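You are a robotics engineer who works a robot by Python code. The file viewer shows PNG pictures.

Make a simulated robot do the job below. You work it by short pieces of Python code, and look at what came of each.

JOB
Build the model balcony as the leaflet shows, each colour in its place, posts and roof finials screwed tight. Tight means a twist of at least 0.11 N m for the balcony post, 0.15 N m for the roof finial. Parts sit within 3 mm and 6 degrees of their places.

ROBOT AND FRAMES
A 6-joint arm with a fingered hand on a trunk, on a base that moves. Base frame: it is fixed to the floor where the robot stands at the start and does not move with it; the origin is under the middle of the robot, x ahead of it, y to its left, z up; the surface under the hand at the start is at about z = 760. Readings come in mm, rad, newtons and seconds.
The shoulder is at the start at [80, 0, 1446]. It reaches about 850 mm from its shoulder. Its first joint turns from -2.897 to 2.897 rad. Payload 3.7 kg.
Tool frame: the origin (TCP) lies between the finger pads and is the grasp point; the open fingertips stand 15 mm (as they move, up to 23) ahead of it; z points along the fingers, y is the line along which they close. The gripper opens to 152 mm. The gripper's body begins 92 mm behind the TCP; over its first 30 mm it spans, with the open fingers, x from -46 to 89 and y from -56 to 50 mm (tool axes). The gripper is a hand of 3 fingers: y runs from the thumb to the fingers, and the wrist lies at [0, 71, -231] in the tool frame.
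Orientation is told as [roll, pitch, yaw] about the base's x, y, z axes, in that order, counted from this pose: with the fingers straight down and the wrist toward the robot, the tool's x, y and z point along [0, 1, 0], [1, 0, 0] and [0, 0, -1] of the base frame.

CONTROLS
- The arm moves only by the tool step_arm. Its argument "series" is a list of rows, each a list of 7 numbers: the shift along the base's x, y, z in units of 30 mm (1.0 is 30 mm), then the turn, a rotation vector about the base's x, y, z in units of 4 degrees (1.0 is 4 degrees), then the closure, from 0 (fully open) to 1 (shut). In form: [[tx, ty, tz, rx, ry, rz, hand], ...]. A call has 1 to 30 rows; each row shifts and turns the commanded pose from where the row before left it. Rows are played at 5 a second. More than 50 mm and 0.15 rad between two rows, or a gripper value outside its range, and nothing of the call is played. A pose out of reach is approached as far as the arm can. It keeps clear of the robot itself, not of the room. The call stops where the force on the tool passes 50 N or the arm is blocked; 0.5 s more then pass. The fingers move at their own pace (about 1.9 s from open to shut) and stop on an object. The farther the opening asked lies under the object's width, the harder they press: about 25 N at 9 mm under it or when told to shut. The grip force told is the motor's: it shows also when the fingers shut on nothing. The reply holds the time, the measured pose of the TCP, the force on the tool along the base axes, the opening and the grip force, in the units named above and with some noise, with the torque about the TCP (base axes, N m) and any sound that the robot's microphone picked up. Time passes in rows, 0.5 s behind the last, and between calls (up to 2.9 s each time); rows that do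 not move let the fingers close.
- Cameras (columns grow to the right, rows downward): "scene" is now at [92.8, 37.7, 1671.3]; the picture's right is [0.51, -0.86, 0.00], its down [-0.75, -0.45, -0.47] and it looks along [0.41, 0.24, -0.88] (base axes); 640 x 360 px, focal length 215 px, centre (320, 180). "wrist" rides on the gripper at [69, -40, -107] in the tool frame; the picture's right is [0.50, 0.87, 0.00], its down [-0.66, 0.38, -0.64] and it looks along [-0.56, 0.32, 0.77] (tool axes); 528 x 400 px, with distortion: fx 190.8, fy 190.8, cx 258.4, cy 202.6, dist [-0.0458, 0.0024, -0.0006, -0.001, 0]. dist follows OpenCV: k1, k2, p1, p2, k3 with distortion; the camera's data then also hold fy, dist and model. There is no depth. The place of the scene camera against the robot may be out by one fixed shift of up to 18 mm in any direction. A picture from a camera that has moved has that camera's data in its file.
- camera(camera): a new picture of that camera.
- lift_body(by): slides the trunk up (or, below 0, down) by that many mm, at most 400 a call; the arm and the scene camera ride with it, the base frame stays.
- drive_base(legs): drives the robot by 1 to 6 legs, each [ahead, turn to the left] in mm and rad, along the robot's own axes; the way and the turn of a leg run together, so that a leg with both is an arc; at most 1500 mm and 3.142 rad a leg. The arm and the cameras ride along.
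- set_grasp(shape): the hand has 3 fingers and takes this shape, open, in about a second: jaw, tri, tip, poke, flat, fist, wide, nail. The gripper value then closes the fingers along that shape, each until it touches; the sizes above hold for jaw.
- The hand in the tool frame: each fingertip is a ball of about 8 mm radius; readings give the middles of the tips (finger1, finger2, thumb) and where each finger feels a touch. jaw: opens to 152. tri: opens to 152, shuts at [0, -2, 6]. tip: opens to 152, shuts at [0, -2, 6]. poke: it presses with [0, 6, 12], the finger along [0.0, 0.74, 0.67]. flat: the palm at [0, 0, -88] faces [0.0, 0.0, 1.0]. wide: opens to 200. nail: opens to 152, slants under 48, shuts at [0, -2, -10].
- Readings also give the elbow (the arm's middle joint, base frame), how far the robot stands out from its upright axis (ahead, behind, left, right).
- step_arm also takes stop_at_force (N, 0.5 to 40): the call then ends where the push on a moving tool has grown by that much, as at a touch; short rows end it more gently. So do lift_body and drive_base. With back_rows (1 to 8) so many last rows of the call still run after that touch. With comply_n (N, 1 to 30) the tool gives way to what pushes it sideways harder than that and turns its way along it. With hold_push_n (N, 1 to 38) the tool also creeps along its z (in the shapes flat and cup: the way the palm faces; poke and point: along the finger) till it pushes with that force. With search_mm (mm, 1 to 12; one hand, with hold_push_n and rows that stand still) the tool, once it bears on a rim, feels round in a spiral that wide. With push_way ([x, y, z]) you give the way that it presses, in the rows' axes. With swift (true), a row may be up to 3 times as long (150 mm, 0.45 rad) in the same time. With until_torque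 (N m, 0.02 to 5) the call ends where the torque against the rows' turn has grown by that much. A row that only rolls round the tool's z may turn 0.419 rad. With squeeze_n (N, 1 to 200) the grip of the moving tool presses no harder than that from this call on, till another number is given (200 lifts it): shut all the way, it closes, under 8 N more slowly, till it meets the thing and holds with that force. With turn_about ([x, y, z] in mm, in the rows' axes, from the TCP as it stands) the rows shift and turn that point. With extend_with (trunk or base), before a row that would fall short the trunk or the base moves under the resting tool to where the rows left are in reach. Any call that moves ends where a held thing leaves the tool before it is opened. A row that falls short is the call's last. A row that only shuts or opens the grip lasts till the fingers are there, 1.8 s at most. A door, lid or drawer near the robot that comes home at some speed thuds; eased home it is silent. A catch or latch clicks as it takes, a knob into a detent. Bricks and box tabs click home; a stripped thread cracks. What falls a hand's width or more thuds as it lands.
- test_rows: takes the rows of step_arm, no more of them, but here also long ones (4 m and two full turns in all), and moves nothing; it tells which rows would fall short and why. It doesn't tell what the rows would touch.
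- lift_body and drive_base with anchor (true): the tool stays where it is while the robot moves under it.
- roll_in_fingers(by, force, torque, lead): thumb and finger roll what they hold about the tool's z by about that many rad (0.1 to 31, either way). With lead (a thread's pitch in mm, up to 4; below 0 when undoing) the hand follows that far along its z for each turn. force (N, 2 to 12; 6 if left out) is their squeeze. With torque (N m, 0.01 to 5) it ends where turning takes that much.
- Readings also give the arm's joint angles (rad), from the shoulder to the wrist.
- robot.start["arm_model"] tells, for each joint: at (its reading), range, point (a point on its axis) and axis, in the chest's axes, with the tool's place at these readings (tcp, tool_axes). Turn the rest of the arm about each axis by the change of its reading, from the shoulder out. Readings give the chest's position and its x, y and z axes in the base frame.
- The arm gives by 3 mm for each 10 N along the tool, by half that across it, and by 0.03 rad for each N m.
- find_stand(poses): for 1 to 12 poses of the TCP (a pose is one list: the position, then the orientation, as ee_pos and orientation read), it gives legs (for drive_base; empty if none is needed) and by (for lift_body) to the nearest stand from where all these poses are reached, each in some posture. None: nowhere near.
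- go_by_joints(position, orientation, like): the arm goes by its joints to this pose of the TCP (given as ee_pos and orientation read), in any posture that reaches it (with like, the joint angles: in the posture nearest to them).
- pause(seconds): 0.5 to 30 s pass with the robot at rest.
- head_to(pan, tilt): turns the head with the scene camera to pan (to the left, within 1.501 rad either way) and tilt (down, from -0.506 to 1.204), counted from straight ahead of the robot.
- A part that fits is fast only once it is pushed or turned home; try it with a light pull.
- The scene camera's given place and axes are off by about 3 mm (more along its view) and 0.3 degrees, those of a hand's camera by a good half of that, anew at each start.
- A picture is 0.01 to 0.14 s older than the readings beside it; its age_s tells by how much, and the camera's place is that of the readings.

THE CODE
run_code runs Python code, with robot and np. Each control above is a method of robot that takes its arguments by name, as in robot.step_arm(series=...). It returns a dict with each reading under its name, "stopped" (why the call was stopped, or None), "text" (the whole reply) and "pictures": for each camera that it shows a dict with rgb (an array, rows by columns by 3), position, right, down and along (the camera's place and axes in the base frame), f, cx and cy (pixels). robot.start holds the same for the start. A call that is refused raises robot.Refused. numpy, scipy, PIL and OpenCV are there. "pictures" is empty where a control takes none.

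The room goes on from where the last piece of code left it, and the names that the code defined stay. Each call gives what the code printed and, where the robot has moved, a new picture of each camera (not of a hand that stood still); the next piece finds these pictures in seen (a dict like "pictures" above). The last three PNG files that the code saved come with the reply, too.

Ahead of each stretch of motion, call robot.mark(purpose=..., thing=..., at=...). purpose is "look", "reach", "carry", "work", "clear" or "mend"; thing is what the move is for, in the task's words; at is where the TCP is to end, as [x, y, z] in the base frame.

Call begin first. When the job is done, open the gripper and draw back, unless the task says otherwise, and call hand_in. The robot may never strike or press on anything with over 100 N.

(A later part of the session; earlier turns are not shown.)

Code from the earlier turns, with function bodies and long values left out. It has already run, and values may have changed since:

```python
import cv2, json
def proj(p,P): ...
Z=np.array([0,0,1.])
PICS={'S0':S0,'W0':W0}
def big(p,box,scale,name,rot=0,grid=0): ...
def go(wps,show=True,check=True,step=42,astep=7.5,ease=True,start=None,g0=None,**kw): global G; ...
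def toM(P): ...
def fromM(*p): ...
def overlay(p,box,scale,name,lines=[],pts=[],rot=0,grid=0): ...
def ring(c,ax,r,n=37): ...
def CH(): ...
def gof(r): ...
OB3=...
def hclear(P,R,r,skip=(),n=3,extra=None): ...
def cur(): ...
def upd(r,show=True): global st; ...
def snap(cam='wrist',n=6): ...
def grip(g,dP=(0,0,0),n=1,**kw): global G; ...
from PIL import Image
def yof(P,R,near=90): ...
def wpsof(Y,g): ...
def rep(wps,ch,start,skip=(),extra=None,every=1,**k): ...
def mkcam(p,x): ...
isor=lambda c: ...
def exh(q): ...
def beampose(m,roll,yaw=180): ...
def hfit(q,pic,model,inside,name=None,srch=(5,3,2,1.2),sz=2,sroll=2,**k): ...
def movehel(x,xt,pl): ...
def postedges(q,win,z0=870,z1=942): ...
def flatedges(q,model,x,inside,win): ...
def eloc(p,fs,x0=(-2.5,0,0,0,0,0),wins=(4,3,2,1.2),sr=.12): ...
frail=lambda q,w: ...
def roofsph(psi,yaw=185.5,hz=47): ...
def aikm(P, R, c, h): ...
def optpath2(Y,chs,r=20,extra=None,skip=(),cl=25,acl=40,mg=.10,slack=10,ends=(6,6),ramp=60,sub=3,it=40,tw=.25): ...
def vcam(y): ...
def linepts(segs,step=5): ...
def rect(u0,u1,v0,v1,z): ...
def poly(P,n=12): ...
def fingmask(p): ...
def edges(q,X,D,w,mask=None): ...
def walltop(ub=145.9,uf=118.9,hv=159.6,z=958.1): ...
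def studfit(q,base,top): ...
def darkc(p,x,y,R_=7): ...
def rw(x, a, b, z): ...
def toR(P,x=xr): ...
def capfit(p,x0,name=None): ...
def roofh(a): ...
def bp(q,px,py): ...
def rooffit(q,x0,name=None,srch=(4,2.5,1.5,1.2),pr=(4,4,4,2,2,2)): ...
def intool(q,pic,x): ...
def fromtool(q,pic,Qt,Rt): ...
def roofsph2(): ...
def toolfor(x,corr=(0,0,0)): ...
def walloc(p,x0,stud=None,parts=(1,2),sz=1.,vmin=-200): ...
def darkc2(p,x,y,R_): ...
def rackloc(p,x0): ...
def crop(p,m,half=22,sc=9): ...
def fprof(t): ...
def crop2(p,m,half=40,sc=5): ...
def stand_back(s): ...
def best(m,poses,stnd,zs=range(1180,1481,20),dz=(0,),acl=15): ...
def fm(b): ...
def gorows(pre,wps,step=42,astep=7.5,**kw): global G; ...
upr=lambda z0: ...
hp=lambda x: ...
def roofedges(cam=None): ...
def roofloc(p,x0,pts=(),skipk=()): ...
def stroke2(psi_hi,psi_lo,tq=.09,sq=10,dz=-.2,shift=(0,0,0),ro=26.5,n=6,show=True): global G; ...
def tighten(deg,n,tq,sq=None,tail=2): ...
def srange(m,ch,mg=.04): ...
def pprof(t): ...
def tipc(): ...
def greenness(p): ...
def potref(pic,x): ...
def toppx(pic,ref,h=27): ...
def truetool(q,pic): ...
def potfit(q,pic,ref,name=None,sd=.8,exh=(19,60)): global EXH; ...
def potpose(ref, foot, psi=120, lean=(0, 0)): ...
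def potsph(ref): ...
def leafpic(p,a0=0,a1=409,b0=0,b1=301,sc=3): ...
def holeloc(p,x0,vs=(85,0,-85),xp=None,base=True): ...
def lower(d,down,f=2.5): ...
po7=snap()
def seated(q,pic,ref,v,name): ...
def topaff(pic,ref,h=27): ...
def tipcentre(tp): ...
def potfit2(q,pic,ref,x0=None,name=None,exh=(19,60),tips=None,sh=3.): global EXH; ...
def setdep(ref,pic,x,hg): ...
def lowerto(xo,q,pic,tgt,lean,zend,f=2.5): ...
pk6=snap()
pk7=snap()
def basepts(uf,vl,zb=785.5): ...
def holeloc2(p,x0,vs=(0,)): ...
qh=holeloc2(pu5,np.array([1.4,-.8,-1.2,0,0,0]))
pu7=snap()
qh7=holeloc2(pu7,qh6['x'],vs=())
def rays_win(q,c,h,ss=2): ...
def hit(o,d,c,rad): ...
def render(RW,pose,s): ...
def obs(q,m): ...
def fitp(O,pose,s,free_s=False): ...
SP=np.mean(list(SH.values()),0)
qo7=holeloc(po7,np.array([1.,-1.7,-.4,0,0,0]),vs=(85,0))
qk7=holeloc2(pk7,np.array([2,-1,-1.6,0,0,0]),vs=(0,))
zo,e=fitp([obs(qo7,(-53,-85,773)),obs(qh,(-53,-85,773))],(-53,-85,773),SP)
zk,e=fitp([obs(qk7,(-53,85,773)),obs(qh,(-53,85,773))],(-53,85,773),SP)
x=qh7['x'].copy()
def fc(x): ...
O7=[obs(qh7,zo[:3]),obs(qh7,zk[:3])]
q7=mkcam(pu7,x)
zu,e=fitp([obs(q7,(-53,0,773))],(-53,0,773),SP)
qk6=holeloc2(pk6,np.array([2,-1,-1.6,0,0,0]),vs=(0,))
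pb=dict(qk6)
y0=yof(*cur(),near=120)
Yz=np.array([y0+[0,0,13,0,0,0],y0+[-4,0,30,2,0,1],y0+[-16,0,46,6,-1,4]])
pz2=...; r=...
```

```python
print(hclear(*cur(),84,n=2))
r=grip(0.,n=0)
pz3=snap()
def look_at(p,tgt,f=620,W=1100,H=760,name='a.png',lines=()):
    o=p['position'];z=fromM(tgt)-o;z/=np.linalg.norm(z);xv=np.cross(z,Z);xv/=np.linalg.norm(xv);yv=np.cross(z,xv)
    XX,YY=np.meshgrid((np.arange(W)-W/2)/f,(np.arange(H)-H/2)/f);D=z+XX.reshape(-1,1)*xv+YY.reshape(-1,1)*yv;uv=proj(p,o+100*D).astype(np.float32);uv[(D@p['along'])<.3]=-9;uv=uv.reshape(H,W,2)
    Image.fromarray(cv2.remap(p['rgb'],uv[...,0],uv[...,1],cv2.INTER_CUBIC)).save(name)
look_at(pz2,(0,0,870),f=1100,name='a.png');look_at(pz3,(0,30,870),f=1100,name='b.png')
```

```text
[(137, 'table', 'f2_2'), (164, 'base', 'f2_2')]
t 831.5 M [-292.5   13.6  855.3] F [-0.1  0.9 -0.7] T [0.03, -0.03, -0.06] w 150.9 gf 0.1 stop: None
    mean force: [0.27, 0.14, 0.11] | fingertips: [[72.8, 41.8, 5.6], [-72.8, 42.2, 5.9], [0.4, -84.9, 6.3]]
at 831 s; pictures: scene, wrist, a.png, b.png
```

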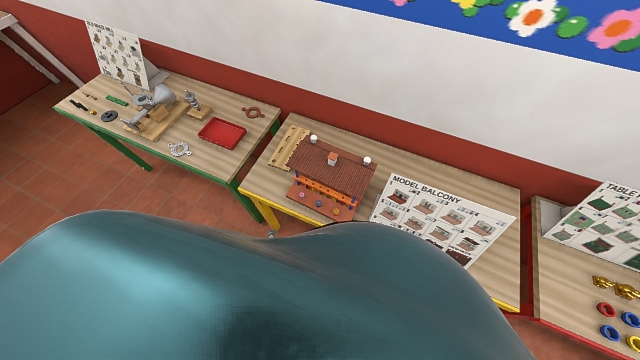

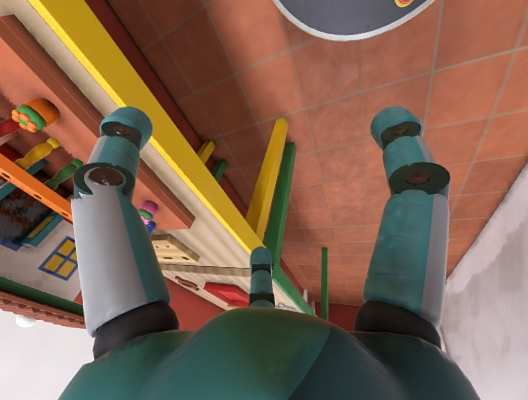

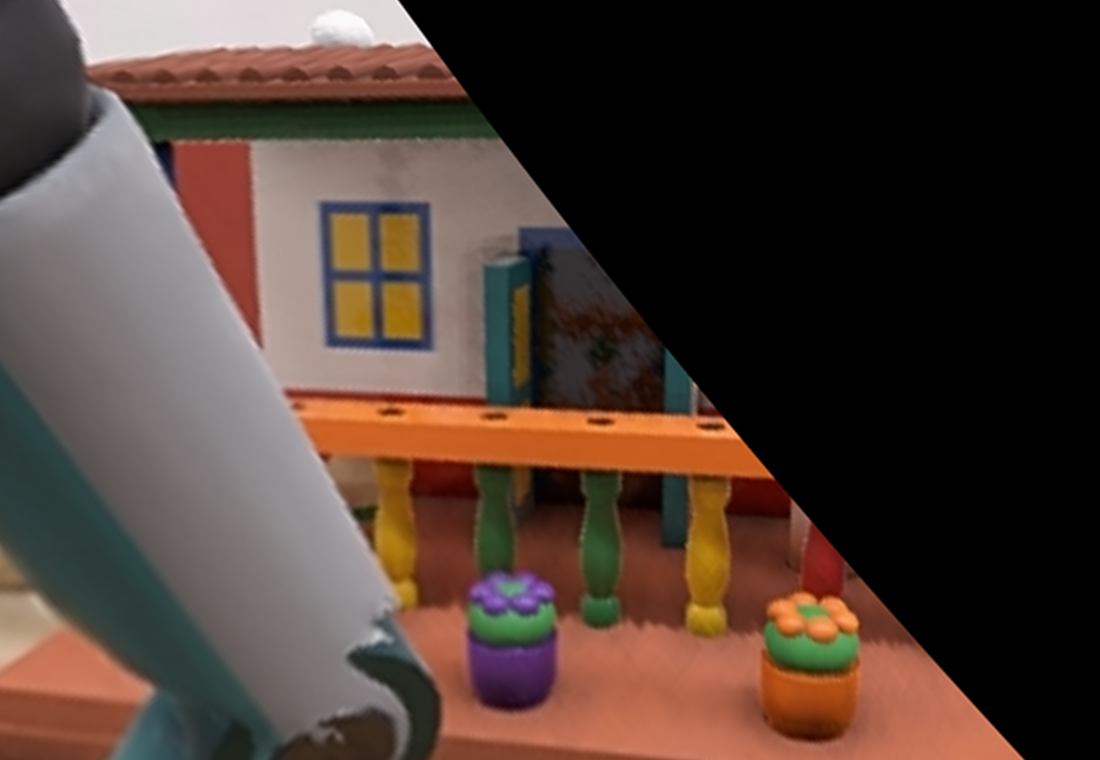

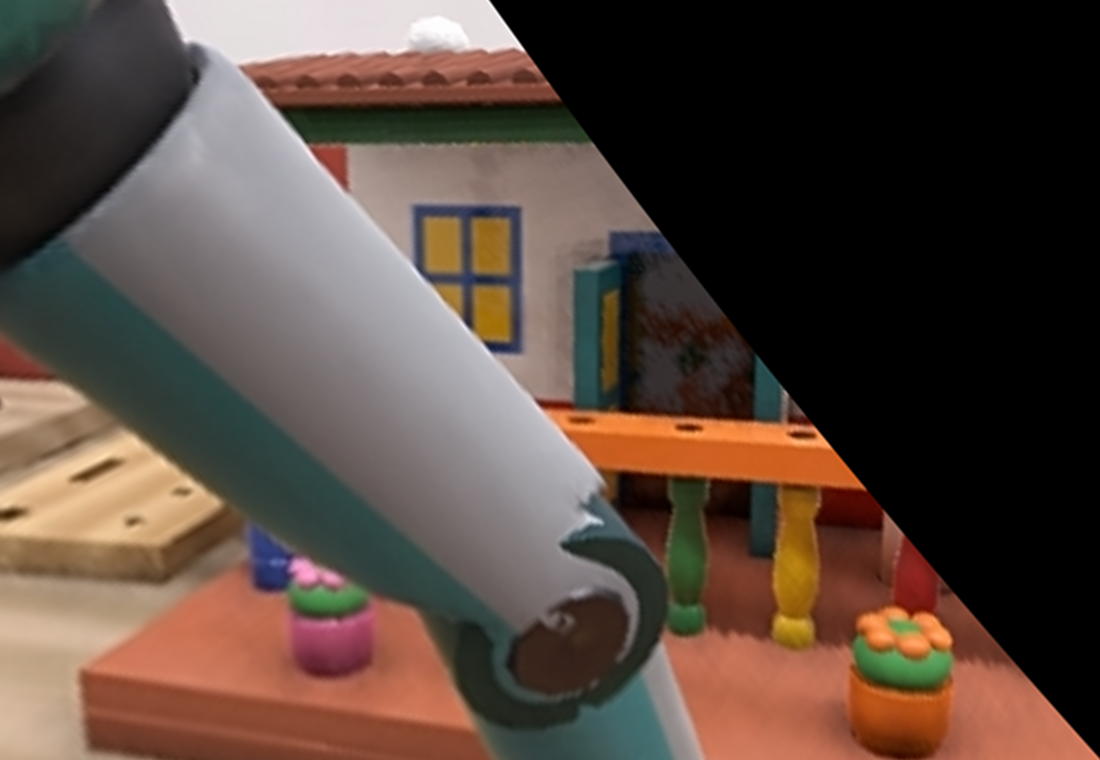

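Request:
hand_in()

```text
Handed in.
```

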